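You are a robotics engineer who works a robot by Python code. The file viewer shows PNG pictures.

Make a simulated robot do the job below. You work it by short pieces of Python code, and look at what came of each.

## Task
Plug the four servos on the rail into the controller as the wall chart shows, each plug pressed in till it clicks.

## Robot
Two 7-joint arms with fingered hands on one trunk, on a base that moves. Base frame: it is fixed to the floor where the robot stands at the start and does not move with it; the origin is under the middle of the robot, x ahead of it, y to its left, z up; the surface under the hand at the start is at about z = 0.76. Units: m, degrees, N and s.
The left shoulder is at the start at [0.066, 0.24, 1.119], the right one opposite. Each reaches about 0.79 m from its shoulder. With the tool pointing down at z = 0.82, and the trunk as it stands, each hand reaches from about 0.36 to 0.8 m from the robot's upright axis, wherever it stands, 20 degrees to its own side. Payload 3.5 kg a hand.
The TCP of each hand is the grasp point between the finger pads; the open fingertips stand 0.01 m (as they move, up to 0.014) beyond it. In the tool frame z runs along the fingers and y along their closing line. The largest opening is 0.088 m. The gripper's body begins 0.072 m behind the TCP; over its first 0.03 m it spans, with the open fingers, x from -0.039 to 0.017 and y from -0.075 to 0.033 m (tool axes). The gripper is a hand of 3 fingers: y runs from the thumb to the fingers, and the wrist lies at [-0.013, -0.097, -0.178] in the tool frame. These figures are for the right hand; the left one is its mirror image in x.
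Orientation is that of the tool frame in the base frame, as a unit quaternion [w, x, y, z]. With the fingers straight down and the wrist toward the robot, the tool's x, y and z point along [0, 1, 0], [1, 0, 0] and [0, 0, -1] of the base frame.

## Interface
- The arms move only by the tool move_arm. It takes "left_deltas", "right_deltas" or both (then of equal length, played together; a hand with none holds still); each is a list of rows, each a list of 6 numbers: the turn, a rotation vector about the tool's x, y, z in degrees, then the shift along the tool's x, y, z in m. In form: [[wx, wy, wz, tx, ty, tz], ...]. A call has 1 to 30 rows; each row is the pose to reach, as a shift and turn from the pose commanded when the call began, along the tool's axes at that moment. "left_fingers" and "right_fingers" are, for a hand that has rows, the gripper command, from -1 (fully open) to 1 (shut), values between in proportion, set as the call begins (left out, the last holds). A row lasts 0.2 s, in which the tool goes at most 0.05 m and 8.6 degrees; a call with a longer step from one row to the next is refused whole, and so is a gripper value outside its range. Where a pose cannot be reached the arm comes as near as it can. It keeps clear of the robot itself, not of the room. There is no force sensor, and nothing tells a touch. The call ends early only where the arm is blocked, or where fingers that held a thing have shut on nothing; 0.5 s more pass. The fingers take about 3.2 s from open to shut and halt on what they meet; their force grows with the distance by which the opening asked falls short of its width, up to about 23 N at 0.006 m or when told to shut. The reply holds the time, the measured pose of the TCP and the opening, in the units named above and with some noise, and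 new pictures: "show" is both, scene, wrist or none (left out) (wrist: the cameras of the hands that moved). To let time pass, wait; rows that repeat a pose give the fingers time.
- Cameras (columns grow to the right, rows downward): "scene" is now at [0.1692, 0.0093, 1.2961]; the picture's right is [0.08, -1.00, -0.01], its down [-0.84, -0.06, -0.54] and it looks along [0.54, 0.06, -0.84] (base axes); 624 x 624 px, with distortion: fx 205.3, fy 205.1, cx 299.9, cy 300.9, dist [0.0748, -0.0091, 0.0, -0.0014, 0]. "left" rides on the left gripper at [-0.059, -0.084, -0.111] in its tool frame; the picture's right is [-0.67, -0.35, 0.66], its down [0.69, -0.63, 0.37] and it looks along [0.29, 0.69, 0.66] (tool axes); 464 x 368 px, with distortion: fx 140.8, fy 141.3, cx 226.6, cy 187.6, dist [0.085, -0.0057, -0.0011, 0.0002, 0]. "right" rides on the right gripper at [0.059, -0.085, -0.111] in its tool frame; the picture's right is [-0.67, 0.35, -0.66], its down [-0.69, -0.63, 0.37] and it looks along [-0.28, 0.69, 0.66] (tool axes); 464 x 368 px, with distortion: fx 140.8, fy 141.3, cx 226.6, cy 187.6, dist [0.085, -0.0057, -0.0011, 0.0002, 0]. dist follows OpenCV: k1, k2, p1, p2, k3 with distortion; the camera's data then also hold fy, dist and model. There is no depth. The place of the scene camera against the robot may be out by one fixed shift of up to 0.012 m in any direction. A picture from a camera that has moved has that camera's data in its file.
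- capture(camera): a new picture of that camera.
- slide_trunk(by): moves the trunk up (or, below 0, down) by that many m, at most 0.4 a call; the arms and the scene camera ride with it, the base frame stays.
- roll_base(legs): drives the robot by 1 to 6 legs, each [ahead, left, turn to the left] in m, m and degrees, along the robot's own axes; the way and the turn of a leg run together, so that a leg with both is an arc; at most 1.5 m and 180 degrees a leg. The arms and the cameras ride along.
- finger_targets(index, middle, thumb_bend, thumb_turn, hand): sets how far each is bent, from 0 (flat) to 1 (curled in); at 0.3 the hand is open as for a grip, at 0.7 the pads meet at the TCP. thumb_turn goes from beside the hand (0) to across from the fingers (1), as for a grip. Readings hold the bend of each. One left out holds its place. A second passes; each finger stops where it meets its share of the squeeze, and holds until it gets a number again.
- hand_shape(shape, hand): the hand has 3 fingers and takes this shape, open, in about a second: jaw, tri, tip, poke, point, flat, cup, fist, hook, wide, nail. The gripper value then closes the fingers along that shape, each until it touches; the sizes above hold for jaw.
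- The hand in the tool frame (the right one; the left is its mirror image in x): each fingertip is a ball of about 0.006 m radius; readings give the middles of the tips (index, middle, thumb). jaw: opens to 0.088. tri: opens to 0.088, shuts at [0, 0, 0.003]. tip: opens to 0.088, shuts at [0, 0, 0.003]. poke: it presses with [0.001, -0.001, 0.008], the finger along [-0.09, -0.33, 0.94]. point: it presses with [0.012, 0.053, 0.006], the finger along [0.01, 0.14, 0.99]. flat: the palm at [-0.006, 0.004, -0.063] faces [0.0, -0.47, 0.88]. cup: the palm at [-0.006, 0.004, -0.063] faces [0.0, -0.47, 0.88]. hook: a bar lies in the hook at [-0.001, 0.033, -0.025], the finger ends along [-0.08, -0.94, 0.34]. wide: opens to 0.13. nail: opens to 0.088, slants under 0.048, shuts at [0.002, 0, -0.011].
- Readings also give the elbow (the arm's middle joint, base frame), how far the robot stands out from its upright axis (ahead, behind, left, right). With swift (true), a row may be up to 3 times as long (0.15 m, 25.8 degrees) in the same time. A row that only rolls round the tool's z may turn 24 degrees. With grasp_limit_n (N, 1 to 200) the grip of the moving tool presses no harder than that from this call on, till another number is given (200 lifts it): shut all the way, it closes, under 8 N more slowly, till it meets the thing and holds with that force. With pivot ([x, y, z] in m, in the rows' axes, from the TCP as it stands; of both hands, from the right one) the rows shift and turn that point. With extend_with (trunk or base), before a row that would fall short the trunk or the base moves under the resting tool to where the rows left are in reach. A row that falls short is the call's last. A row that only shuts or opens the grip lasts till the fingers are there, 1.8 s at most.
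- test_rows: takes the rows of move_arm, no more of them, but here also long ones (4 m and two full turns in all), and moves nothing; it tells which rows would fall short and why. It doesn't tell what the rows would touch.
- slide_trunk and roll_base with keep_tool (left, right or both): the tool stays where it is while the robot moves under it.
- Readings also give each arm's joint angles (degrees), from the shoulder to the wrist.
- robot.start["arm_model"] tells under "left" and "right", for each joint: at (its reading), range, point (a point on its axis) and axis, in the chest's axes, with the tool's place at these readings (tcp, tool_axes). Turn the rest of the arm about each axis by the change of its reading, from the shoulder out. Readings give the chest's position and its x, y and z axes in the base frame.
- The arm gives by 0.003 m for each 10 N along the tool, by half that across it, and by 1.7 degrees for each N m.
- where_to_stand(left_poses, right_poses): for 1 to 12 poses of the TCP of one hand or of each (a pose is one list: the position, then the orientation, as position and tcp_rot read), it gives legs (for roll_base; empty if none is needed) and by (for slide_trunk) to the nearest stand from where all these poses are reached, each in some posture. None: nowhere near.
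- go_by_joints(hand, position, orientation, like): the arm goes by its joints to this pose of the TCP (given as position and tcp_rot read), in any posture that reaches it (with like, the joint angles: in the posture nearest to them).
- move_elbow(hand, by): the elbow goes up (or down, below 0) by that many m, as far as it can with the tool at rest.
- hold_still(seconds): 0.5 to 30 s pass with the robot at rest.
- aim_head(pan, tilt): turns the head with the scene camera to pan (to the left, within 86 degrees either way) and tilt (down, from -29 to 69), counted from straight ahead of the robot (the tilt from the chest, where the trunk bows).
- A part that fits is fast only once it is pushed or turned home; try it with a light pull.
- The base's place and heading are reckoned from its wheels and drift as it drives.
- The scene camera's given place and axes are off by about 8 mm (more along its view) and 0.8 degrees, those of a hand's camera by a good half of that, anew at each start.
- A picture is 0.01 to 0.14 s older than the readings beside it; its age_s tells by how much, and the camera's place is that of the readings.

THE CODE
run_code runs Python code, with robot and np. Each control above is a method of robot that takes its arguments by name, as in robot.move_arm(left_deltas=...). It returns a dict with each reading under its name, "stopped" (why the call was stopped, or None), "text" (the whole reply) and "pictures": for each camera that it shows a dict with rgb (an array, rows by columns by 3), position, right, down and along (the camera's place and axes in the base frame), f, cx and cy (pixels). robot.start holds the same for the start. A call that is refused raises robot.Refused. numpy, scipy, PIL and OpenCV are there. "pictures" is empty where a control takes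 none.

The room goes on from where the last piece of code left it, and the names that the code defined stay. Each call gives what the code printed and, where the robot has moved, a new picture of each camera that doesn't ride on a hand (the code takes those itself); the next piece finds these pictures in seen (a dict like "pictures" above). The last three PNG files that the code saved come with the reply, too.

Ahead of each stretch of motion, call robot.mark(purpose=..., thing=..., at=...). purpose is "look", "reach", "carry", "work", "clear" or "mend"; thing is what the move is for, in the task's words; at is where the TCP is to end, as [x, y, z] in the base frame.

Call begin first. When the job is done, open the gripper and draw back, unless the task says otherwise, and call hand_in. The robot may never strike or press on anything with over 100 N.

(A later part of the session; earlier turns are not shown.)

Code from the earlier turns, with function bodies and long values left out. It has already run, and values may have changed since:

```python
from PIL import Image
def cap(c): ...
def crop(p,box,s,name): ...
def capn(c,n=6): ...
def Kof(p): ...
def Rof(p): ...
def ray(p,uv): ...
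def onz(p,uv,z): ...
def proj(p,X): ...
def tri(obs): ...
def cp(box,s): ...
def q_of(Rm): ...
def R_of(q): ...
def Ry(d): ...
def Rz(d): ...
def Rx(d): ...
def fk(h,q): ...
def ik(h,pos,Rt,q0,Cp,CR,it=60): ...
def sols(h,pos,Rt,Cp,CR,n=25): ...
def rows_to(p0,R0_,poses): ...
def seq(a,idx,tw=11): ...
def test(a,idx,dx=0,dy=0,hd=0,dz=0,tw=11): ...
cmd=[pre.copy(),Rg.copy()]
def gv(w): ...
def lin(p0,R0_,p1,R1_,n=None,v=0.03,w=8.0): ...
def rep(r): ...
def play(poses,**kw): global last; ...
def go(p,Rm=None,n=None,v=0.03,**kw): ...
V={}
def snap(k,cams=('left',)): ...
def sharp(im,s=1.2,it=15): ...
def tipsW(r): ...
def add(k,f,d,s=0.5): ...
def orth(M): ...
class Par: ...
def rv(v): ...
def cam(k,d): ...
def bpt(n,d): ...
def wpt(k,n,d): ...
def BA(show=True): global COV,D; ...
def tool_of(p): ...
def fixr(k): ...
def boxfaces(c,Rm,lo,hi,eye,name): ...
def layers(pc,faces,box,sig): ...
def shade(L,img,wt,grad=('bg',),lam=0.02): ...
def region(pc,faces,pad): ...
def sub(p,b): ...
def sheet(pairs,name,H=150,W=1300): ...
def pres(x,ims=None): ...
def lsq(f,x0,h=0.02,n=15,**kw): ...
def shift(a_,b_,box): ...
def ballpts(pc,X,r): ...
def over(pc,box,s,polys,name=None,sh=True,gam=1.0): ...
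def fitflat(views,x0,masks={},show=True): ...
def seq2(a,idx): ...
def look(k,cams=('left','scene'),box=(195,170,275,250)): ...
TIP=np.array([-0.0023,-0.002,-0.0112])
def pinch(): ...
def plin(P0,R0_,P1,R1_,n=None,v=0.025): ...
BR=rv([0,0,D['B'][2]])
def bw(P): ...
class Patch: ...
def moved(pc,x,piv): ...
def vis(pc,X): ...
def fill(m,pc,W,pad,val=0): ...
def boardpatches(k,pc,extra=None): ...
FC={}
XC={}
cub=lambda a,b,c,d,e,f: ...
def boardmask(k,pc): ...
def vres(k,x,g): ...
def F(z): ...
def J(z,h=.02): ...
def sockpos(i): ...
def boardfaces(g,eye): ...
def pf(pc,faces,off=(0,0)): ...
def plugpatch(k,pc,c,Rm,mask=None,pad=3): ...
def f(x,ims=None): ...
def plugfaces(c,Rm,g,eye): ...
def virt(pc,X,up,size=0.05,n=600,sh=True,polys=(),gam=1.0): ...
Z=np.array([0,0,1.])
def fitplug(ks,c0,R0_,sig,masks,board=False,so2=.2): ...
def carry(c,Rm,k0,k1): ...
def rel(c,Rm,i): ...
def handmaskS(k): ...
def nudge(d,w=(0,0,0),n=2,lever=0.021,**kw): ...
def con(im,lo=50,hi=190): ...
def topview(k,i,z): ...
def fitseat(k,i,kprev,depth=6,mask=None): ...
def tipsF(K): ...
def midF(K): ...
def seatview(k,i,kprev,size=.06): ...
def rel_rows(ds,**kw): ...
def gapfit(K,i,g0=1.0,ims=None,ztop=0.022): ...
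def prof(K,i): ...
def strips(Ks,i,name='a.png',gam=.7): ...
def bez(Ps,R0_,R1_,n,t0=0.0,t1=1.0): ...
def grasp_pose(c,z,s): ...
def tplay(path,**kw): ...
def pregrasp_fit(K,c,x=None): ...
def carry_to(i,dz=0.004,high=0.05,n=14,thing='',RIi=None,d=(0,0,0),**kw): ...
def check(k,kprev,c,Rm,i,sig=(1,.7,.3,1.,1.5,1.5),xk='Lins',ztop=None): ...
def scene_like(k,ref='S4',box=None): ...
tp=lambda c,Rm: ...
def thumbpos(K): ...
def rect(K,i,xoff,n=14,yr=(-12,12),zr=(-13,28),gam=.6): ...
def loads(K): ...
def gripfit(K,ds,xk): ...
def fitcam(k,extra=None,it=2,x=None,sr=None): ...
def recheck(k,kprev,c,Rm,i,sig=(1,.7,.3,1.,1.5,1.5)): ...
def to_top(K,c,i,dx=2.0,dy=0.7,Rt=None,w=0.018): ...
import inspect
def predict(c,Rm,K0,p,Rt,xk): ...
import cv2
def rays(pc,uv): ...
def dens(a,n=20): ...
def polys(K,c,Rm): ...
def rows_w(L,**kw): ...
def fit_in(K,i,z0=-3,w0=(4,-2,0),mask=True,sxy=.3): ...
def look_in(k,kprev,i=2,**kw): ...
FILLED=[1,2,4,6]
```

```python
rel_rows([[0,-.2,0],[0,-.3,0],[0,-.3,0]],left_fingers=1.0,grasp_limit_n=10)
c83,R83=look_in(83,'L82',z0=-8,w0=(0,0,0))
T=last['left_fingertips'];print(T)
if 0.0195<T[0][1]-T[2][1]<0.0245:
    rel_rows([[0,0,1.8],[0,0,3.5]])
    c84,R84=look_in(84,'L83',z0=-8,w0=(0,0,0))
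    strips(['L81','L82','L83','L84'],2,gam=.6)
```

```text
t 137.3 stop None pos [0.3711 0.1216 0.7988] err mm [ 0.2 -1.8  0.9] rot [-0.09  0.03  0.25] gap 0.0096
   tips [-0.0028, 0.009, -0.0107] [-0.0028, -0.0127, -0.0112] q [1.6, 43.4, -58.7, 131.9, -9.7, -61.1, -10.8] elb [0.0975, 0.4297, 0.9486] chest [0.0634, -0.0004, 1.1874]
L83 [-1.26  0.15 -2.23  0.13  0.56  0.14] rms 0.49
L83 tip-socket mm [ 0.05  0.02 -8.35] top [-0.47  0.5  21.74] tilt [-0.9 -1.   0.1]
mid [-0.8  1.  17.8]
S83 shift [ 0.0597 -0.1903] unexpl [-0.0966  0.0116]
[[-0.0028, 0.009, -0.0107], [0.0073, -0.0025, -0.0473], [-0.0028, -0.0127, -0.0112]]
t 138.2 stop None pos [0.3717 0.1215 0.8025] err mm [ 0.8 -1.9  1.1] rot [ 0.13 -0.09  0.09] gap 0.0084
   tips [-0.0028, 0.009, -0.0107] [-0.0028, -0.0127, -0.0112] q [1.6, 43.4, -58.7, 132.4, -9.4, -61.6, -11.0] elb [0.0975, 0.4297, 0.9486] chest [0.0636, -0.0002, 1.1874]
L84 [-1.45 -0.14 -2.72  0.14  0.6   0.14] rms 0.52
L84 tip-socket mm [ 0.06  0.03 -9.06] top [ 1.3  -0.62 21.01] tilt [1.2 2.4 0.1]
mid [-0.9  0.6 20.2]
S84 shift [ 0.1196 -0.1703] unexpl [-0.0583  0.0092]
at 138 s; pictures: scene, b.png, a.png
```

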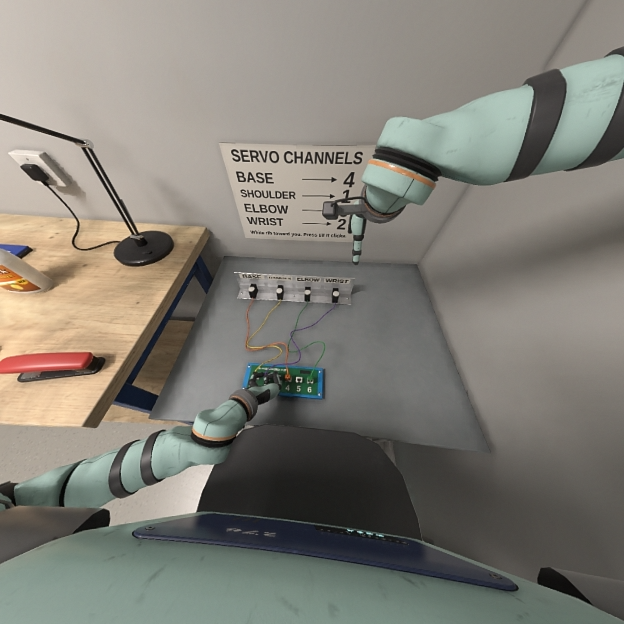

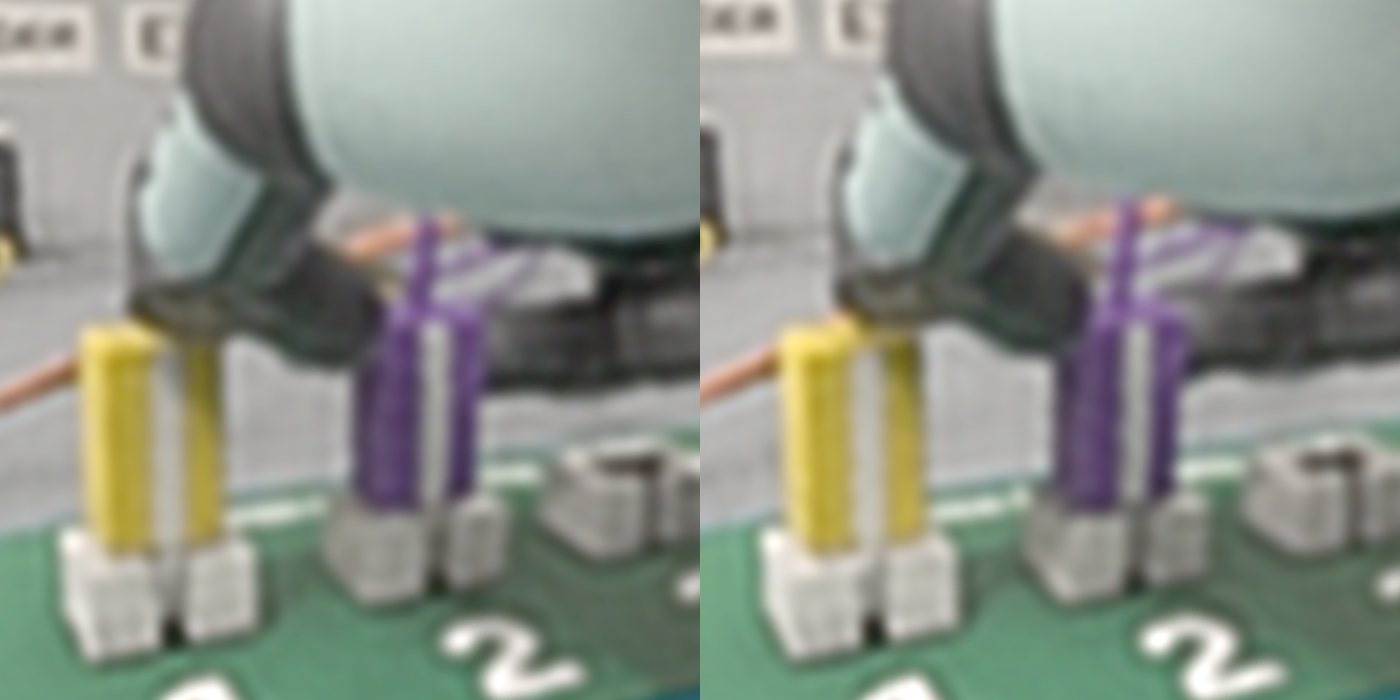

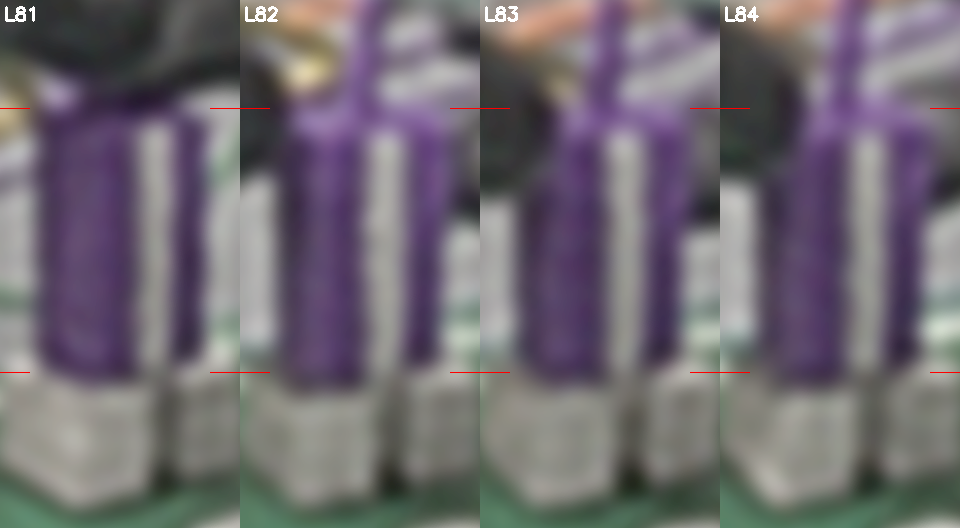

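```python
robot.mark(purpose="clear",thing="WRIST servo plug",at=[float(x) for x in cmd[0]+[-.024,-.004,.032]])
rows_w([([0,0,-.7],[0,0,0]),([-1,0,0],[0,0,0]),([-6,0,3.5],[0,0,0]),([-14,0,10],[-4,0,-1]),([-21,-1,21],[-10,0,-4]),([-24,-2,32],[-16,0,-7])],left_fingers=gv(0.022),grasp_limit_n=200)
snap(85,('left','scene'));fixr('L85');V['L85']['filled']=list(FILLED);fitcam('L85',x=XC['L80'][1],it=2)
Image.fromarray(np.hstack([rect('L85',i,-4,n=14) for i in(1,2,4,6)])).save('a.png')
Image.fromarray(virt(FC['L85'],(sockpos(2)+sockpos(4))/2+[0,0,.02],Z,.16,1100,gam=.6)[250:850]).save('b.png')
```

```text
t 140.2 stop None pos [0.3465 0.1201 0.8335] err mm [-0.3  1.2 -0.1] rot [-0.07  0.2   0.27] gap 0.0233
   tips [-0.002, 0.0186, -0.0119] [-0.0011, -0.0184, -0.0119] q [-3.2, 54.2, -55.3, 137.8, -17.9, -37.6, -4.5] elb [0.0812, 0.4708, 0.9893] chest [0.0633, 0.0005, 1.1874]
L85 [-1.3   0.17 -1.86  0.36  0.69  0.11] rms 0.52
at 140 s; pictures: scene, a.png, b.png
```

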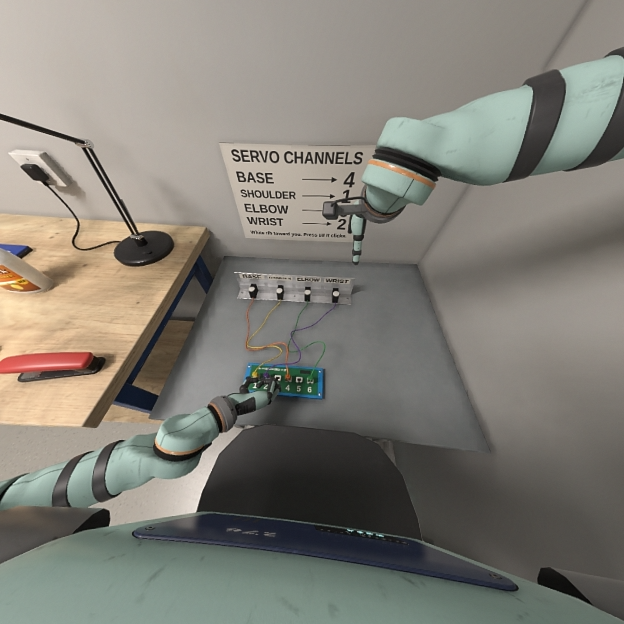

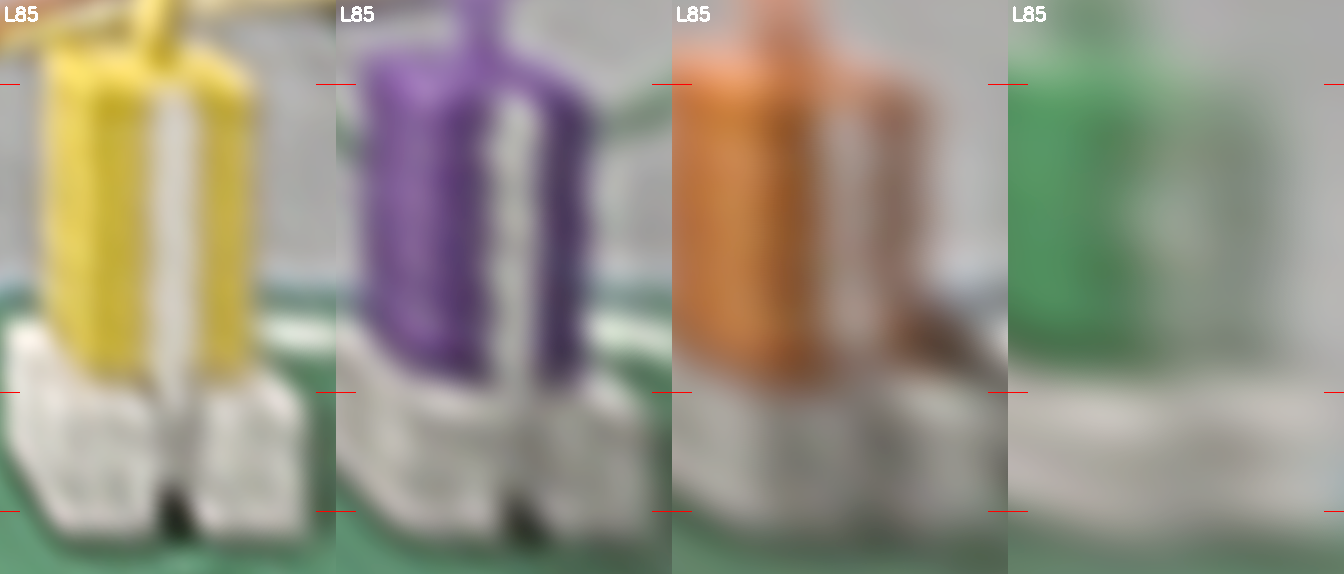

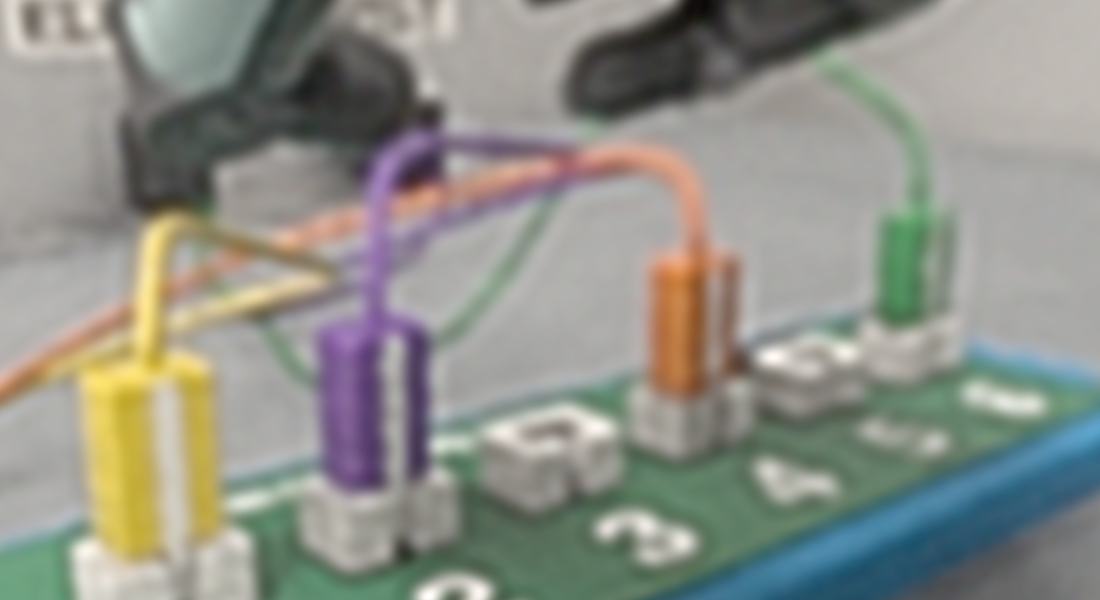

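```python
for n in range(33,43):
    K='L%d'%n;r=V[K]['r'];print(K,((midF(K)-sockpos(6))*1000).round(1),r['left_finger_gap'],r['left_fingertips'][0],r['left_fingertips'][2],r['chest axes'][2],np.linalg.norm(FC[K]['position']-sockpos(6)).round(3))
for n in list(range(55,58))+list(range(65,74)):
    K='L%d'%n
    if K in FC: print(K,(FC[K]['position']-sockpos(6)).round(3),proj(FC[K],sockpos(6)).round(0))
Image.fromarray(np.vstack([np.hstack([rect(K,6,-4,n=10,yr=(-12,14)) for K in ks]) for ks in(['L35','L36','L37','L38','L39','L40'],['L41','L65','L66','L69','L80','L85'])])).save('a.png')
```

```text
L33 [-4.1  0.7 16.4] 0.0087 [-0.0018, 0.0097, -0.0099] [-0.0009, -0.0115, -0.0121] [0.1006, 0.0001, 0.9949] 0.141
L34 [-3.7  0.9 11.7] 0.0084 [-0.0028, 0.0085, -0.0095] [-0.0009, -0.0115, -0.0121] [0.1004, 0.0001, 0.9949] 0.14
L35 [-0.7  1.7 29.4] 0.0177 [-0.0019, 0.0151, -0.0099] [-0.0014, -0.0157, -0.0121] [0.1009, 0.0001, 0.9949] 0.141
L36 [-0.9 -0.1 27.2] 0.0 [-0.0041, 0.0004, -0.0113] [0.0003, -0.0046, -0.0122] [0.1001, 0.0004, 0.995] 0.14
L37 [-0.5  0.6 16. ] 0.0085 [-0.0035, 0.0082, -0.0109] [-0.002, -0.0127, -0.0124] [0.101, 0.0, 0.9949] 0.138
L38 [-0.7  0.7 17.3] 0.0078 [-0.0034, 0.0082, -0.0096] [-0.0033, -0.0129, -0.0115] [0.1015, 0.0, 0.9948] 0.138
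L39 [-18.7   2.7  25.8] 0.0219 [-0.0014, 0.0167, -0.0096] [-0.0018, -0.0182, -0.0121] [0.1009, 0.0001, 0.9949] 0.155
L40 [ -2.1 150.4  16.1] 0.0219 [-0.0014, 0.0167, -0.0096] [-0.0018, -0.0182, -0.0121] [0.101, 0.0007, 0.9949] 0.257
L41 [ -1.7 150.1  15.5] 0.0063 [-0.0032, 0.0057, -0.0094] [-0.0015, -0.0138, -0.0114] [0.1006, 0.0008, 0.9949] 0.256
L42 [ -1.  150.4  20. ] 0.0057 [-0.0032, 0.0057, -0.0094] [-0.0024, -0.0141, -0.0108] [0.101, 0.001, 0.9949] 0.257
L55 [-0.13   0.228  0.031] [[219. 144.]]
L56 [0.086 0.301 0.104] [[238. 108.]]
L57 [0.087 0.3   0.091] [[238. 100.]]
L65 [-0.109  0.141  0.039] [[238. 159.]]
L66 [-0.11   0.139  0.035] [[236. 162.]]
L67 [-0.113  0.137  0.033] [[236. 163.]]
L68 [-0.112  0.139  0.025] [[228. 165.]]
L69 [-0.112  0.139  0.026] [[229. 165.]]
L70 [-0.129  0.139  0.034] [[237. 172.]]
L71 [ 0.078 -0.022  0.105] [[497. 327.]]
L72 [ 0.079 -0.021  0.091] [[540. 323.]]
at 140 s; pictures: a.png
```

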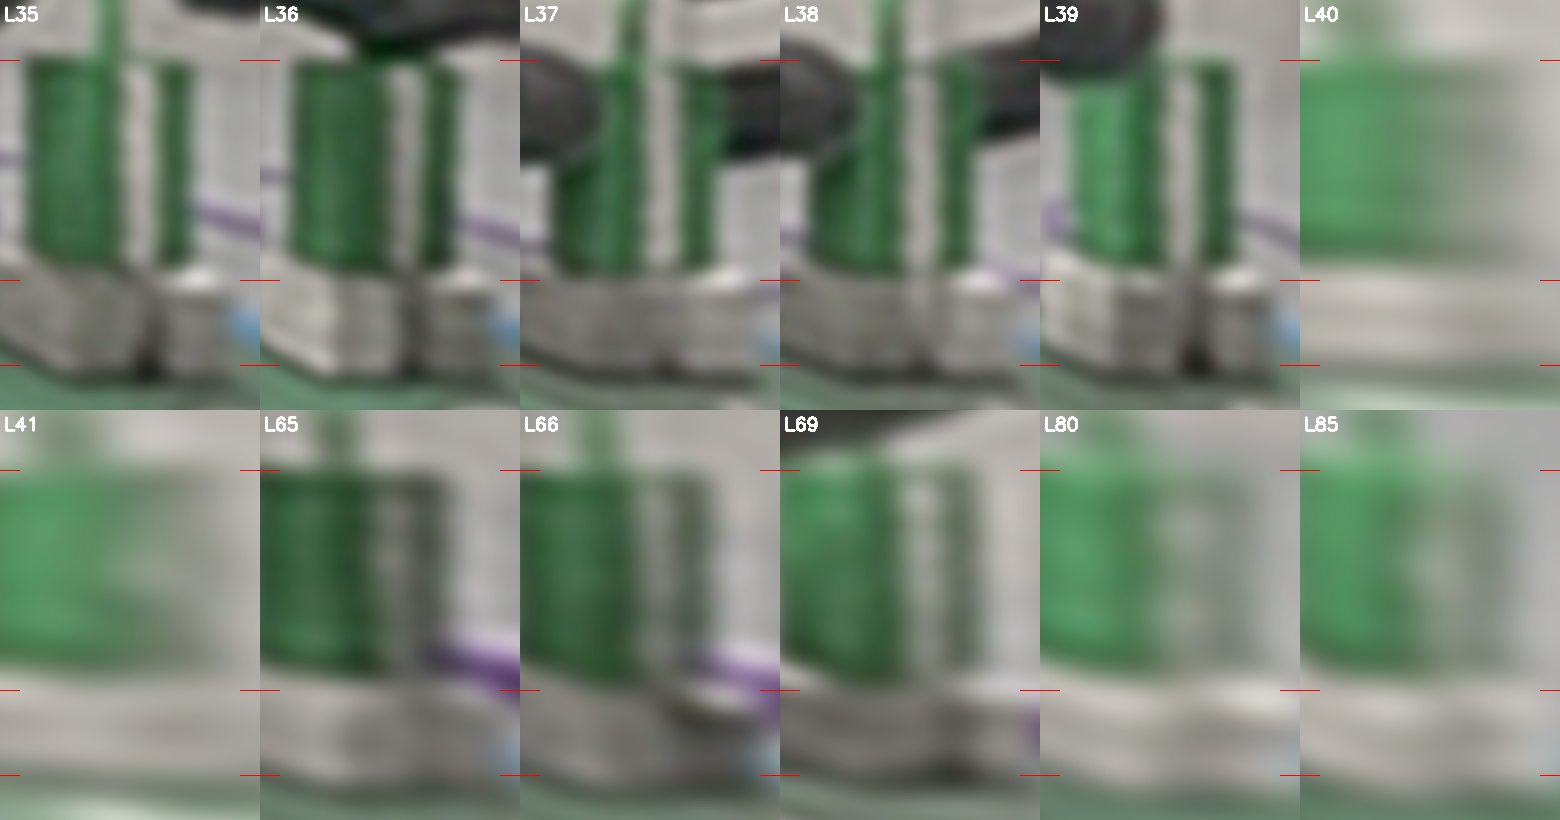

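```python
def samp(K,i,P,g):
    pc=FC[K];uv=proj(pc,sockpos(i)+P.reshape(-1,3)@BR.T/1000).reshape(P.shape[:2]+(2,)).astype(np.float32)
    return cv2.remap(((pc['rgb']/255.)**g).astype(np.float32),uv[...,0],uv[...,1],cv2.INTER_CUBIC)
def edges(K,i,g=1.0):
    zs=np.arange(-16,28,.1)
    pts=[(-4,y) for y in np.arange(4.5,6.6,.5)]+[(x,6.5) for x in np.arange(-3.5,1.1,.5)]
    P=np.array([[[x,y,z] for x,y in pts] for z in zs]);p=samp(K,i,P,g).mean(1)
    gr=p[(zs>-6)&(zs<-4)].mean(0);gr/=np.linalg.norm(gr);col=p[(zs>3)&(zs<5)].mean(0);d=col-gr*(col@gr);q=p@d/(col@d)
    m=(zs>-4)&(zs<4);bot=4-q[m].sum()*.1
    # socket foot edge (grey to board)
    l=p.sum(1);m2=(zs>-14)&(zs<-6);gl=np.gradient(l);j=np.argmax(np.where(m2,gl,-9));w=np.clip(gl[max(j-15,0):j+16]-gl[j]*.5,0,None);foot=(zs[max(j-15,0):j+16]*w).sum()/w.sum()
    col=p[(zs>16)&(zs<18.5)].mean(0);q2=p@d/(col@d);k=np.nonzero((zs>18.5)&(q2<.55))[0];top=zs[k[0]] if len(k) else np.nan
    el=np.degrees(np.arcsin((FC[K]['position']-sockpos(i))[2]/np.linalg.norm(FC[K]['position']-sockpos(i))))
    return bot,top,foot,el
for i,ns in[(6,[34,35,36,37,38,39,58,61,65,66,67,69,70,80,85]),(4,[66,67,68,69,70,80,81,85]),(2,[81,82,83,84,85]),(1,[21,22,23,24,25,26,40,41,47,48,49,50,51,52,53,54,55,58,66,70,74,76,80,81,84,85])]:
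    print('socket',i)
    for n in ns:
        K='L%d'%n
        try: print('  ',K,np.round(edges(K,i),2),np.round(edges(K,i,2.2)[:2],2),'mid',((midF(K)-sockpos(i))*1000).round(1),V[K]['r']['left_finger_gap'],V[K]['r']['chest axes'][2][0])
        except Exception as e: print(K,e)
```

```text
socket 6
   L34 [ 1.34 24.6  -8.17  6.35] [0.57  nan] mid [-3.7  0.9 11.7] 0.0084 0.1004
   L35 [ 1.42 21.9  -9.22 13.98] [ 1.18 23.2 ] mid [-0.7  1.7 29.4] 0.0177 0.1009
   L36 [ 0.82 21.2  -9.57 12.9 ] [ 0.03 22.2 ] mid [-0.9 -0.1 27.2] 0.0 0.1001
   L37 [ 0.75 22.6  -8.57  8.53] [ 0.49 23.3 ] mid [-0.5  0.6 16. ] 0.0085 0.101
   L38 [ 0.89 22.3  -8.62  9.14] [ 0.66 23.2 ] mid [-0.7  0.7 17.3] 0.0078 0.1015
   L39 [ 1.28 19.6  -8.91 11.16] [ 0.68 18.9 ] mid [-18.7   2.7  25.8] 0.0219 0.1009
   L58 [ 1.37 23.3  -7.94  9.24] [ 0.94 25.  ] mid [-4.1 60.3 21.9] 0.0077 0.1004
   L61 [ 1.32 23.5  -7.78  6.65] [ 0.76 23.  ] mid [-3.8 61.1 19.4] 0.0077 0.1
   L65 [ 1.   22.6  -9.31 12.18] [-0.4  nan] mid [ 0.3 62.1 31.4] 0.0183 0.1004
   L66 [ 0.47 23.6  -9.23 11.08] [-0.74   nan] mid [ 0.2 59.8 27.2] 0.0002 0.1
   L67 [ 0.9  23.2  -8.47 10.56] [0.39  nan] mid [-2.6 59.7 26.9] 0.0002 0.0996
   L69 [ 1.11 23.1  -7.76  8.42] [ 0.55 23.4 ] mid [-1.8 60.7 18.3] 0.0065 0.1009
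   L70 [ 1.17 23.7  -8.33 10.28] [ 0.81 24.1 ] mid [-18.6  60.5  26.3] 0.0205 0.1002
   L80 [ 1.01 24.6  -9.31 12.72] [-0.19   nan] mid [ -2.3 118.1  34.2] 0.0192 0.1007
   L85 [ 0.82 25.2  -9.72 15.62] [-0.33   nan] mid [-25.9 119.2  52.6] 0.0233 0.1001
socket 4
   L66 [ 0.89 23.3  -9.78 14.42] [ 0.21 22.9 ] mid [ 0.5 -0.2 27.2] 0.0002 0.1
   L67 [ 0.56 22.8  -9.6  13.62] [-0.01 22.4 ] mid [-2.3 -0.3 26.9] 0.0002 0.0996
   L68 [ 0.63 23.1  -8.96 10.18] [ 0.47 24.2 ] mid [-1.4  0.3 16.9] 0.0077 0.1004
   L69 [ 0.69 23.4  -8.65 10.94] [ 0.63 24.8 ] mid [-1.4  0.7 18.3] 0.0065 0.1009
   L70 [ 0.76 19.6  -9.04 12.84] [ 0.58 19.  ] mid [-18.3   0.5  26.3] 0.0205 0.1002
   L80 [ 0.71 24.   -9.56 16.15] [0.14  nan] mid [-1.9 58.1 34.2] 0.0192 0.1007
   L81 [ 0.76 25.3  -9.36 13.9 ] [0.49  nan] mid [-0.3 59.8 27.1] 0.0001 0.0992
   L85 [ 0.44 24.7  -9.59 19.16] [ 0.31 26.  ] mid [-25.6  59.2  52.6] 0.0233 0.1001
socket 2
   L81 [ 0.52 25.1  -9.93 17.96] [-0.53 25.2 ] mid [-0.  -0.2 27.1] 0.0001 0.0992
   L82 [  0.31  24.3  -10.09  21.18] [ 0.02 24.7 ] mid [-1.6  0.8 17.9] 0.0188 0.0998
   L83 [  0.51  23.3  -10.29  21.11] [-0.13 23.9 ] mid [-0.8  1.  17.8] 0.0096 0.1001
   L84 [  0.67  23.4  -10.3   21.94] [ 0.28 24.  ] mid [-0.9  0.6 20.2] 0.0084 0.1002
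   L85 [  0.78  25.1  -10.21  23.33] [-0.23 26.1 ] mid [-25.3  -0.8  52.6] 0.0233 0.1001
socket 1
   L21 [ 2.7  27.7  -8.25  7.53] [2.35  nan] mid [-2.9  0.1 13.3] 0.0062 0.1003
   L22 [ 2.83 26.1  -9.4  15.9 ] [ 2.54 25.6 ] mid [ 1.9 -2.  32.4] 0.021 0.1006
   L23 [ 2.59 25.1  -9.57 15.06] [ 2.34 24.2 ] mid [ 0.1  0.4 31.2] 0.0034 0.1005
   L24 [ 1.1  22.4  -9.36 13.09] [ 0.46 22.1 ] mid [-1.  -0.4 27.2] 0.0002 0.0992
   L25 [ 1.15 24.5  -8.61  8.79] [0.56  nan] mid [-2.2  1.2 16.1] 0.0075 0.1005
   L26 [ 1.53 24.5  -8.76  9.79] [1.28  nan] mid [-1.9  1.6 18.6] 0.0069 0.1012
   L40 [ 1.81 24.   -8.53  8.13] [ 1.64 25.4 ] mid [-1.3  0.4 16.1] 0.0219 0.101
   L41 [ 1.86   nan -8.39  7.93] [1.5 nan] mid [-0.9  0.1 15.5] 0.0063 0.1006
   L47 [ 1.4  26.9  -8.6   7.56] [ 1.36 27.3 ] mid [-1.4 -0.1 11.8] 0.0063 0.0999
   L48 [ 1.95 25.3  -8.59  8.66] [1.72  nan] mid [-1.1 -0.3 14.5] 0.006 0.1015
   L49 [ 2.84 27.2  -8.69  9.39] [2.69  nan] mid [-1.4  0.  16.5] 0.006 0.1012
   L50 [ 2.84 26.2  -9.57 16.15] [ 2.6 26.3] mid [-0.7 -1.2 32.6] 0.019 0.1009
   L51 [ 1.14 22.4  -9.3  13.7 ] [ 0.57 22.1 ] mid [ 0.3 -2.6 26.1] 0.0 0.0997
   L52 [ 1.14 23.6  -8.45  9.67] [ 0.61 25.1 ] mid [-1.1  0.2 16.6] 0.0201 0.1007
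   L53 [ 1.29 24.1  -8.65  9.63] [ 0.96 26.9 ] mid [-1.2  0.2 16.3] 0.006 0.1009
   L54 [ 1.29 23.9  -8.72 10.38] [ 1.07 25.7 ] mid [-0.8  0.4 18.3] 0.0055 0.1014
   L55 [ 1.4  18.6  -8.83 11.61] [ 1.29 18.6 ] mid [-19.1  -1.   24.2] 0.0217 0.1008
   L58 [ 0.5  18.6  -9.95 14.43] [ 0.49 18.6 ] mid [ -3.3 -89.7  21.9] 0.0077 0.1004
   L66 [ 0.43 18.6  -9.95 17.55] [ 0.43 18.6 ] mid [  1.  -90.2  27.2] 0.0002 0.1
   L70 [  0.42  23.   -10.12  14.96] [ 0.31 23.5 ] mid [-17.8 -89.5  26.3] 0.0205 0.1002
   L74 [  1.2   23.5  -10.2   20.25] [ 0.87 23.7 ] mid [ -1.  -31.4  27.6] 0.0072 0.1007
   L76 [  1.1   24.2  -10.12  20.3 ] [ 0.48 24.4 ] mid [ -4.2 -30.8  24.9] 0.0071 0.1009
   L80 [  0.92  24.4  -10.39  22.9 ] [ 0.27 24.6 ] mid [ -1.5 -31.9  34.2] 0.0192 0.1007
   L81 [  1.02  23.4  -10.19  20.01] [ 0.64 23.6 ] mid [  0.1 -30.2  27.1] 0.0001 0.0992
   L84 [  1.01  23.8  -10.43  23.67] [ 0.33 24.  ] mid [ -0.8 -29.4  20.2] 0.0084 0.1002
   L85 [  0.99  26.5  -10.5   25.18] [ 0.33 26.6 ] mid [-25.2 -30.8  52.6] 0.0233 0.1001
at 140 s; pictures: none, as the robot has not moved
```

```python
def lean(K,i,zr=((2,7),(15,20))):
    ys=np.arange(-7,7,.1);out=[]
    for z0,z1 in zr:
        P=np.array([[[-4.6,y,z] for y in ys] for z in np.arange(z0,z1,.25)]);p=samp(K,i,P,1.0).mean(0)
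        l=p.min(1);j=np.argmax(np.where(abs(ys)<3.5,l,0));b=max(l[max(j-35,0):j].min(),l[j:j+35].min());w=np.clip(l-(b+.4*(l[j]-b)),0,None)*(abs(ys-ys[j])<2.8)
        out.append((ys*w).sum()/max(w.sum(),1e-9))
    return out[0],out[1],np.degrees((out[1]-out[0])/13)
for i,ns in[(6,[34,35,36,37,38,39,58,61,65,66,67,69,70]),(4,[65,66,67,68,69,70,80,81,85]),(2,[80,81,82,83,84,85]),(1,[22,23,24,25,26,27,40,41,47,48,49,50,51,52,53,54,55,58,66,70,74,75,76,77,78,79,80,81,82,83,84,85])]:
    print('socket',i)
    for n in ns: print('  ',n,np.round(lean('L%d'%n,i),2),np.round(edges('L%d'%n,i)[0],2))
for n in range(28,40): print(n,(FC['L%d'%n]['position']-sockpos(1)).round(3),proj(FC['L%d'%n],sockpos(1)).round())
Image.fromarray(np.vstack([np.hstack([rect(K,1,-4,n=10,yr=(-12,14)) for K in ks]) for ks in(['L24','L25','L26','L27','L40','L41'],['L51','L52','L54','L55','L66','L70'],['L74','L78','L80','L81','L82','L85'])])).save('a.png')
```

```text
socket 6
   34 [0.15 0.47 1.41] 1.34
   35 [0.3  0.47 0.74] 1.42
   36 [-0.05 -0.34 -1.24] 0.82
   37 [0.21 0.29 0.36] 0.75
   38 [0.25 0.38 0.56] 0.89
   39 [0.06 0.2  0.59] 1.28
   58 [-5.35  0.21 24.51] 1.37
   61 [-2.33 -0.47  8.23] 1.32
   65 [-5.34 -5.28  0.23] 1.0
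   66 [-5.33 -5.31  0.09] 0.47
   67 [-5.45 -0.97 19.75] 0.9
   69 [-5.37  0.13 24.24] 1.11
   70 [-5.37  0.23 24.69] 1.17
socket 4
   65 [-5.18 -5.1   0.34] 2.53
   66 [-0.6  -0.27  1.45] 0.89
   67 [-1.94 -2.28 -1.51] 0.56
   68 [-1.16 -1.17 -0.06] 0.63
   69 [-1.07 -0.69  1.68] 0.69
   70 [-0.79 -0.38  1.8 ] 0.76
   80 [ -0.37  -5.34 -21.91] 0.71
   81 [-5.39 -5.38  0.01] 0.76
   85 [ -1.07  -5.39 -19.01] 0.44
socket 2
   80 [-2.82 -2.01  3.6 ] 2.9
   81 [-0.21 -0.35 -0.57] 0.52
   82 [-0.05  0.    0.25] 0.31
   83 [ 0.05 -0.02 -0.3 ] 0.51
   84 [-0.06 -0.25 -0.83] 0.67
   85 [-0.27 -0.31 -0.19] 0.78
socket 1
   22 [0.21 0.65 1.96] 2.83
   23 [-0.05 -0.09 -0.18] 2.59
   24 [-0.09 -0.3  -0.91] 1.1
   25 [ 0.24  0.19 -0.22] 1.15
   26 [0.51 0.56 0.19] 1.53
   27 [-0.09  0.04  0.59] 1.67
   40 [ 0.12 -0.02 -0.62] 1.81
   41 [0.43 0.49 0.26] 1.86
   47 [ 0.76  0.61 -0.68] 1.4
   48 [-0.05 -0.06 -0.03] 1.95
   49 [ 0.34  0.09 -1.14] 2.84
   50 [-0.03 -0.27 -1.08] 2.84
   51 [-0.45 -1.38 -4.1 ] 1.14
   52 [ 0.23 -0.13 -1.57] 1.14
   53 [ 0.11 -0.24 -1.55] 1.29
   54 [ 0.28  0.25 -0.12] 1.29
   55 [-0.09 -0.38 -1.28] 1.4
   58 [ 0.33  0.12 -0.92] 0.5
   66 [ 0.4   0.12 -1.23] 0.43
   70 [ 0.58  0.34 -1.05] 0.42
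   74 [-0.18 -0.41 -1.02] 1.2
   75 [-0.08 -0.24 -0.68] 1.07
   76 [-0.11 -0.28 -0.74] 1.1
   77 [-0.05 -0.21 -0.7 ] 1.0
   78 [-0.   -0.08 -0.32] 1.05
   79 [-0.07 -0.11 -0.2 ] 1.13
   80 [0.12 0.41 1.28] 0.92
   81 [0.14 0.39 1.08] 1.02
   82 [-0.22 -0.51 -1.31] 1.09
   83 [-0.12 -0.24 -0.5 ] 1.01
   84 [-0.16 -0.42 -1.14] 1.01
   85 [-0.11 -0.18 -0.32] 0.99
28 [ 0.117 -0.076  0.105] [[-21509. -11590.]]
29 [ 0.117 -0.075  0.094] [[-143837.  -68919.]]
30 [ 0.116 -0.067  0.095] [[-13321.  -6117.]]
31 [-0.11  -0.073  0.032] [[529. 598.]]
32 [-0.114 -0.072  0.026] [[536. 665.]]
33 [-0.114 -0.071  0.02 ] [[519. 682.]]
34 [-0.113 -0.071  0.015] [[501. 690.]]
35 [-0.11  -0.07   0.034] [[562. 636.]]
36 [-0.11  -0.071  0.031] [[528. 610.]]
37 [-0.11  -0.071  0.02 ] [[503. 653.]]
38 [-0.11  -0.071  0.022] [[513. 655.]]
39 [-0.128 -0.069  0.03 ] [[524. 633.]]
at 140 s; pictures: a.png
```

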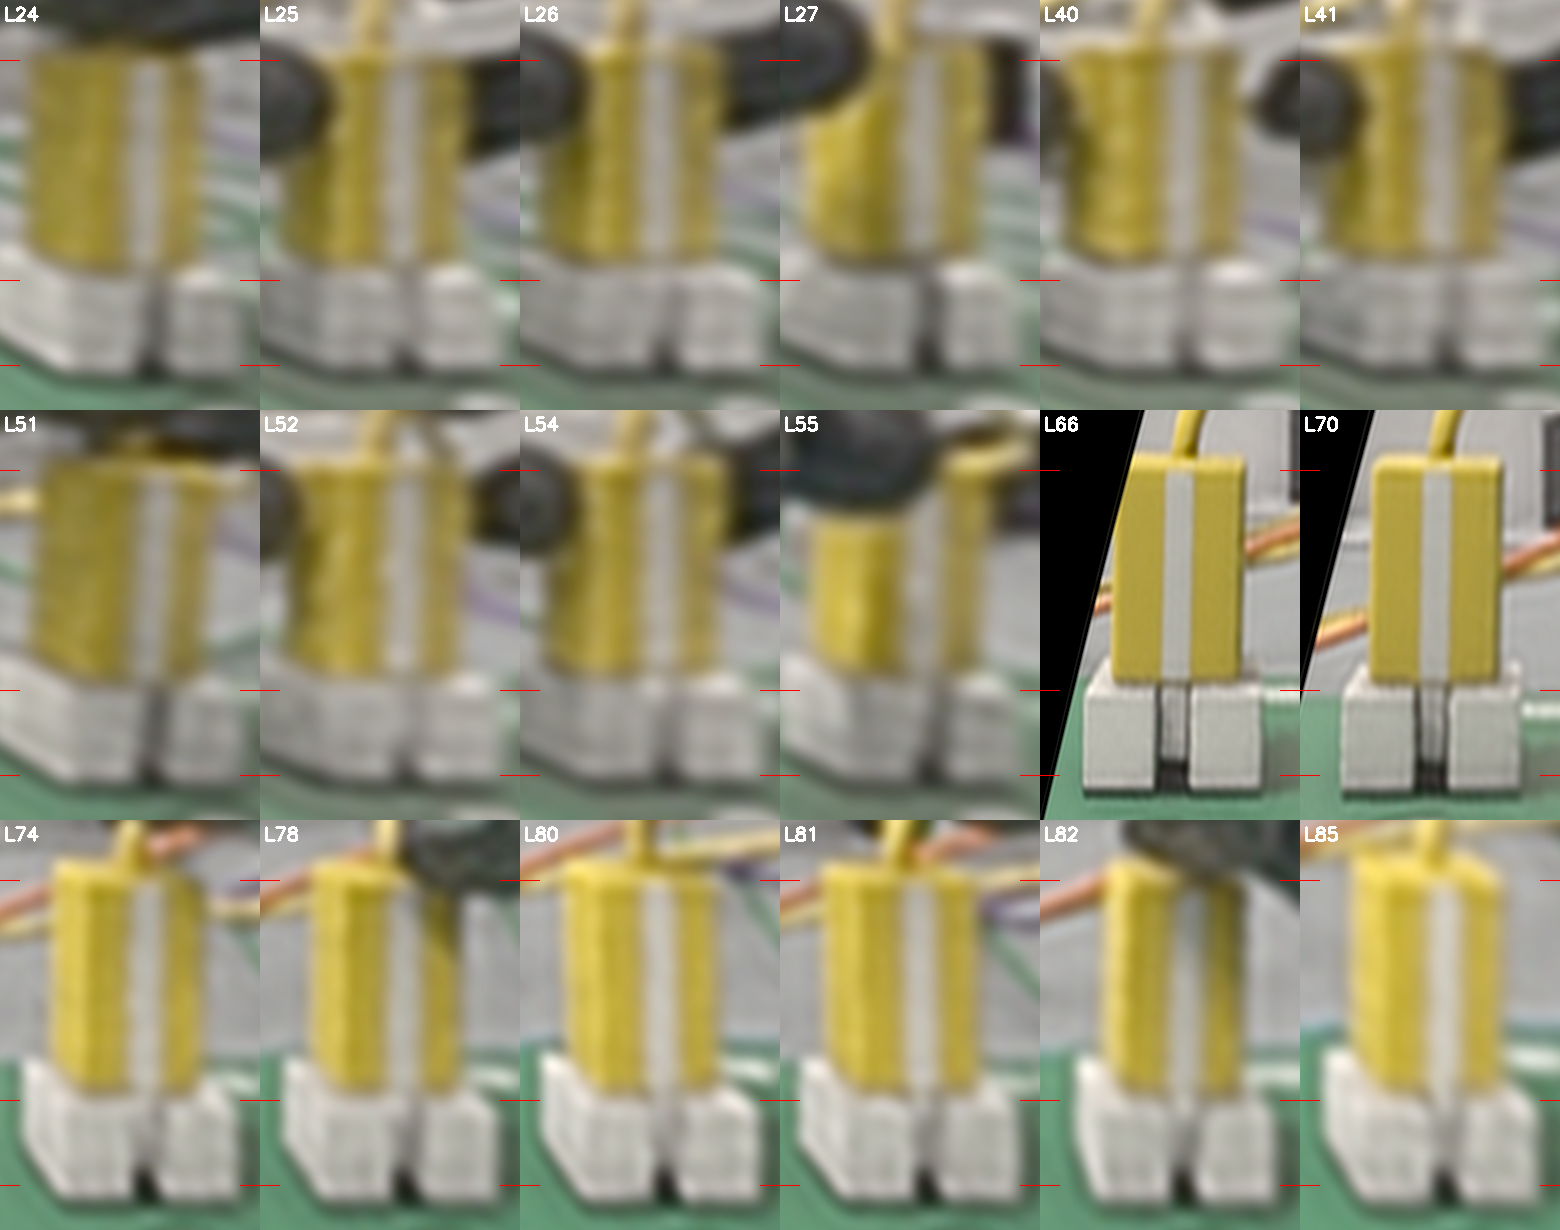

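```python
def view_at(d,Rt):
    p=pinch()+np.array(d)/1000-Rt@TIP;predict(c84,R84,'L85',p,Rt,'L85');pc=FC['pred'];o=[]
    for i in(1,2,4,6):
        pts=sockpos(i)+np.array([[-4,0,0],[-4,0,1],[-7,9,-9],[-4,7,4],[-7,-9,-9],[-4,6,22]])/1000
        uv=proj(pc,pts);cc=(pts-pc['position'])@Rof(pc);ok=((uv>2)&(uv<[461,365])).all(1)&(np.hypot(cc[:,0],cc[:,1])/cc[:,2]<2.5)&(cc[:,2]>0)
        o.append('%d:%s %.2f'%(i,'full' if ok.all() else 'base' if ok[:5].all() else '----',1/np.linalg.norm(uv[1]-uv[0])))
    return o
uv=proj(FC['L70'],sockpos(1)+np.array([[-4,0,0],[-4,0,1]])/1000);print(uv,1/np.linalg.norm(uv[1]-uv[0]))
for dz in(0,-12):
  for dy in range(-50,-240,-15): print(dz,dy,view_at([0,dy,dz],cmd[1]))
Image.fromarray(np.hstack([rect(K,1,-4,n=22,zr=(-13,10)) for K in('L58','L66','L70')])).save('a.png')
```

```text
[[335.4332 325.2904]
 [333.8072 326.0212]] 0.5609662479687388
0 -50 ['1:full 0.69', '2:full 0.86', '4:full 1.18', '6:full 1.48']
0 -65 ['1:full 0.60', '2:full 0.77', '4:full 1.10', '6:full 1.41']
0 -80 ['1:---- 0.52', '2:full 0.69', '4:full 1.02', '6:full 1.33']
0 -95 ['1:---- 0.43', '2:full 0.60', '4:full 0.94', '6:full 1.26']
0 -110 ['1:---- 0.36', '2:---- 0.52', '4:full 0.86', '6:full 1.18']
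0 -125 ['1:---- 0.30', '2:---- 0.43', '4:full 0.78', '6:full 1.10']
0 -140 ['1:---- 0.36', '2:---- 0.36', '4:full 0.69', '6:full 1.03']
0 -155 ['1:---- 0.02', '2:---- 0.30', '4:full 0.60', '6:full 0.94']
0 -170 ['1:---- 0.00', '2:---- 0.36', '4:---- 0.52', '6:full 0.86']
0 -185 ['1:---- 0.00', '2:---- 0.02', '4:---- 0.43', '6:full 0.78']
0 -200 ['1:---- 0.00', '2:---- 0.00', '4:---- 0.36', '6:full 0.69']
0 -215 ['1:---- 0.00', '2:---- 0.00', '4:---- 0.30', '6:full 0.61']
0 -230 ['1:---- 0.00', '2:---- 0.00', '4:---- 0.36', '6:---- 0.52']
-12 -50 ['1:full 0.68', '2:full 0.85', '4:full 1.17', '6:full 1.47']
-12 -65 ['1:full 0.59', '2:full 0.77', '4:full 1.09', '6:full 1.40']
-12 -80 ['1:---- 0.51', '2:full 0.68', '4:full 1.02', '6:full 1.32']
-12 -95 ['1:---- 0.42', '2:full 0.60', '4:full 0.94', '6:full 1.25']
-12 -110 ['1:---- 0.34', '2:---- 0.51', '4:full 0.85', '6:full 1.17']
-12 -125 ['1:---- 0.29', '2:---- 0.42', '4:full 0.77', '6:full 1.10']
-12 -140 ['1:---- 0.27', '2:---- 0.34', '4:full 0.68', '6:full 1.02']
-12 -155 ['1:---- 0.01', '2:---- 0.29', '4:full 0.60', '6:full 0.94']
-12 -170 ['1:---- 0.00', '2:---- 0.27', '4:---- 0.51', '6:full 0.85']
-12 -185 ['1:---- 0.00', '2:---- 0.01', '4:---- 0.42', '6:full 0.77']
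-12 -200 ['1:---- 0.00', '2:---- 0.00', '4:---- 0.34', '6:full 0.69']
-12 -215 ['1:---- 0.00', '2:---- 0.00', '4:---- 0.29', '6:full 0.60']
-12 -230 ['1:---- 0.00', '2:---- 0.00', '4:---- 0.28', '6:---- 0.51']
at 140 s; pictures: a.png
```

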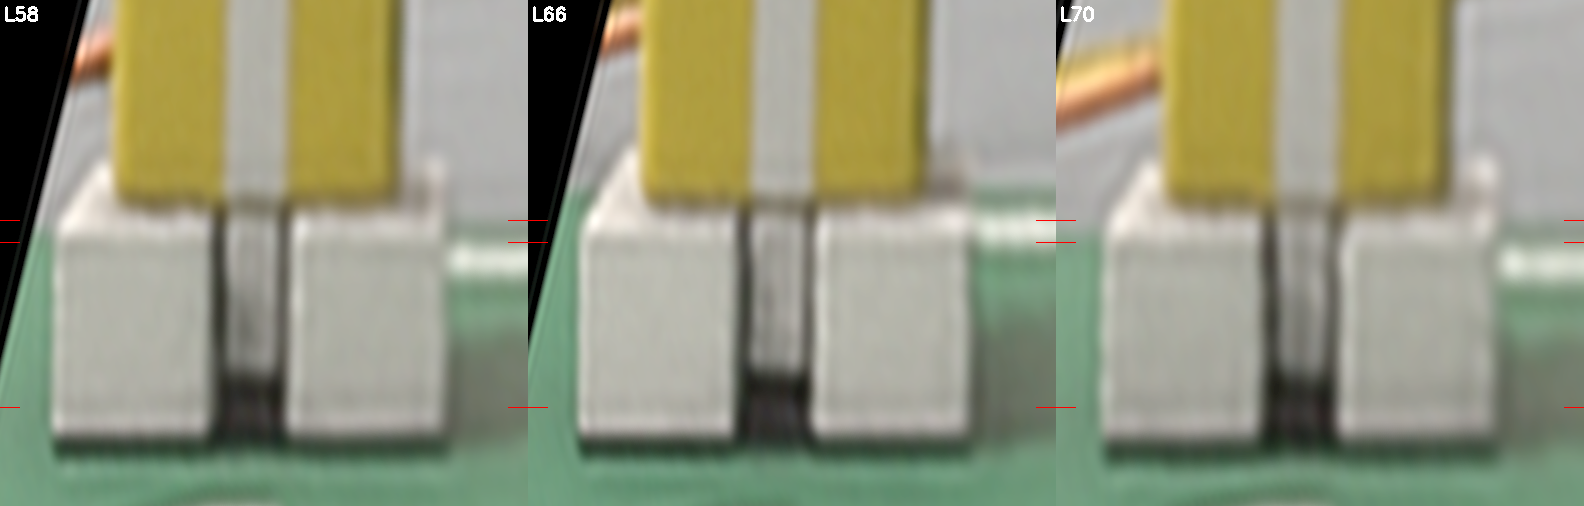

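```python
P0=cmd[0].copy()
path=[(P0+np.array(d)/1000,cmd[1]) for d in[[0,-25,-3],[0,-62,-9],[0,-96,-12],[0,-126,-12],[0,-156,-12],[0,-186,-12],[0,-216,-12]]]
print(robot.test_rows(left_deltas=rows_to(cmd[0],cmd[1],path))['text'].split('\n')[0])
def front(k,kprev,i):
    snap(k,('left','scene'));K='L%d'%k;fixr(K);V[K]['filled']=list(FILLED);fitcam(K,x=XC[kprev][1],it=2);print(K,np.round(edges(K,i),2))
robot.mark(purpose="look",thing="seating of the plugs in the controller",at=[float(x) for x in path[-1][0]])
tplay(path[:3]);front(86,'L70',2)
Image.fromarray(np.hstack([rect(K,i,-4,n=22,zr=(-13,26)) for K,i in(('L66',1),('L70',1),('L86',2))])).save('a.png')
```

```text
every row is in reach
t 141.3 stop None pos [0.3475 0.0212 0.8225] err mm [ 0.7 -1.7  0.9] rot [ 0.15 -0.05 -0.13] gap 0.0233
   tips [-0.002, 0.0186, -0.0119] [-0.0011, -0.0184, -0.0119] q [3.2, 34.4, -64.7, 130.3, -15.7, -51.0, -9.0] elb [0.1045, 0.3887, 0.9191] chest [0.0633, -0.0, 1.1869]
L86 [ 0.65 -0.78 -0.74  0.57  1.77  1.17] rms 0.55
L86 [ -0.47  22.   -10.51  23.24]
at 141 s; pictures: scene, a.png
```

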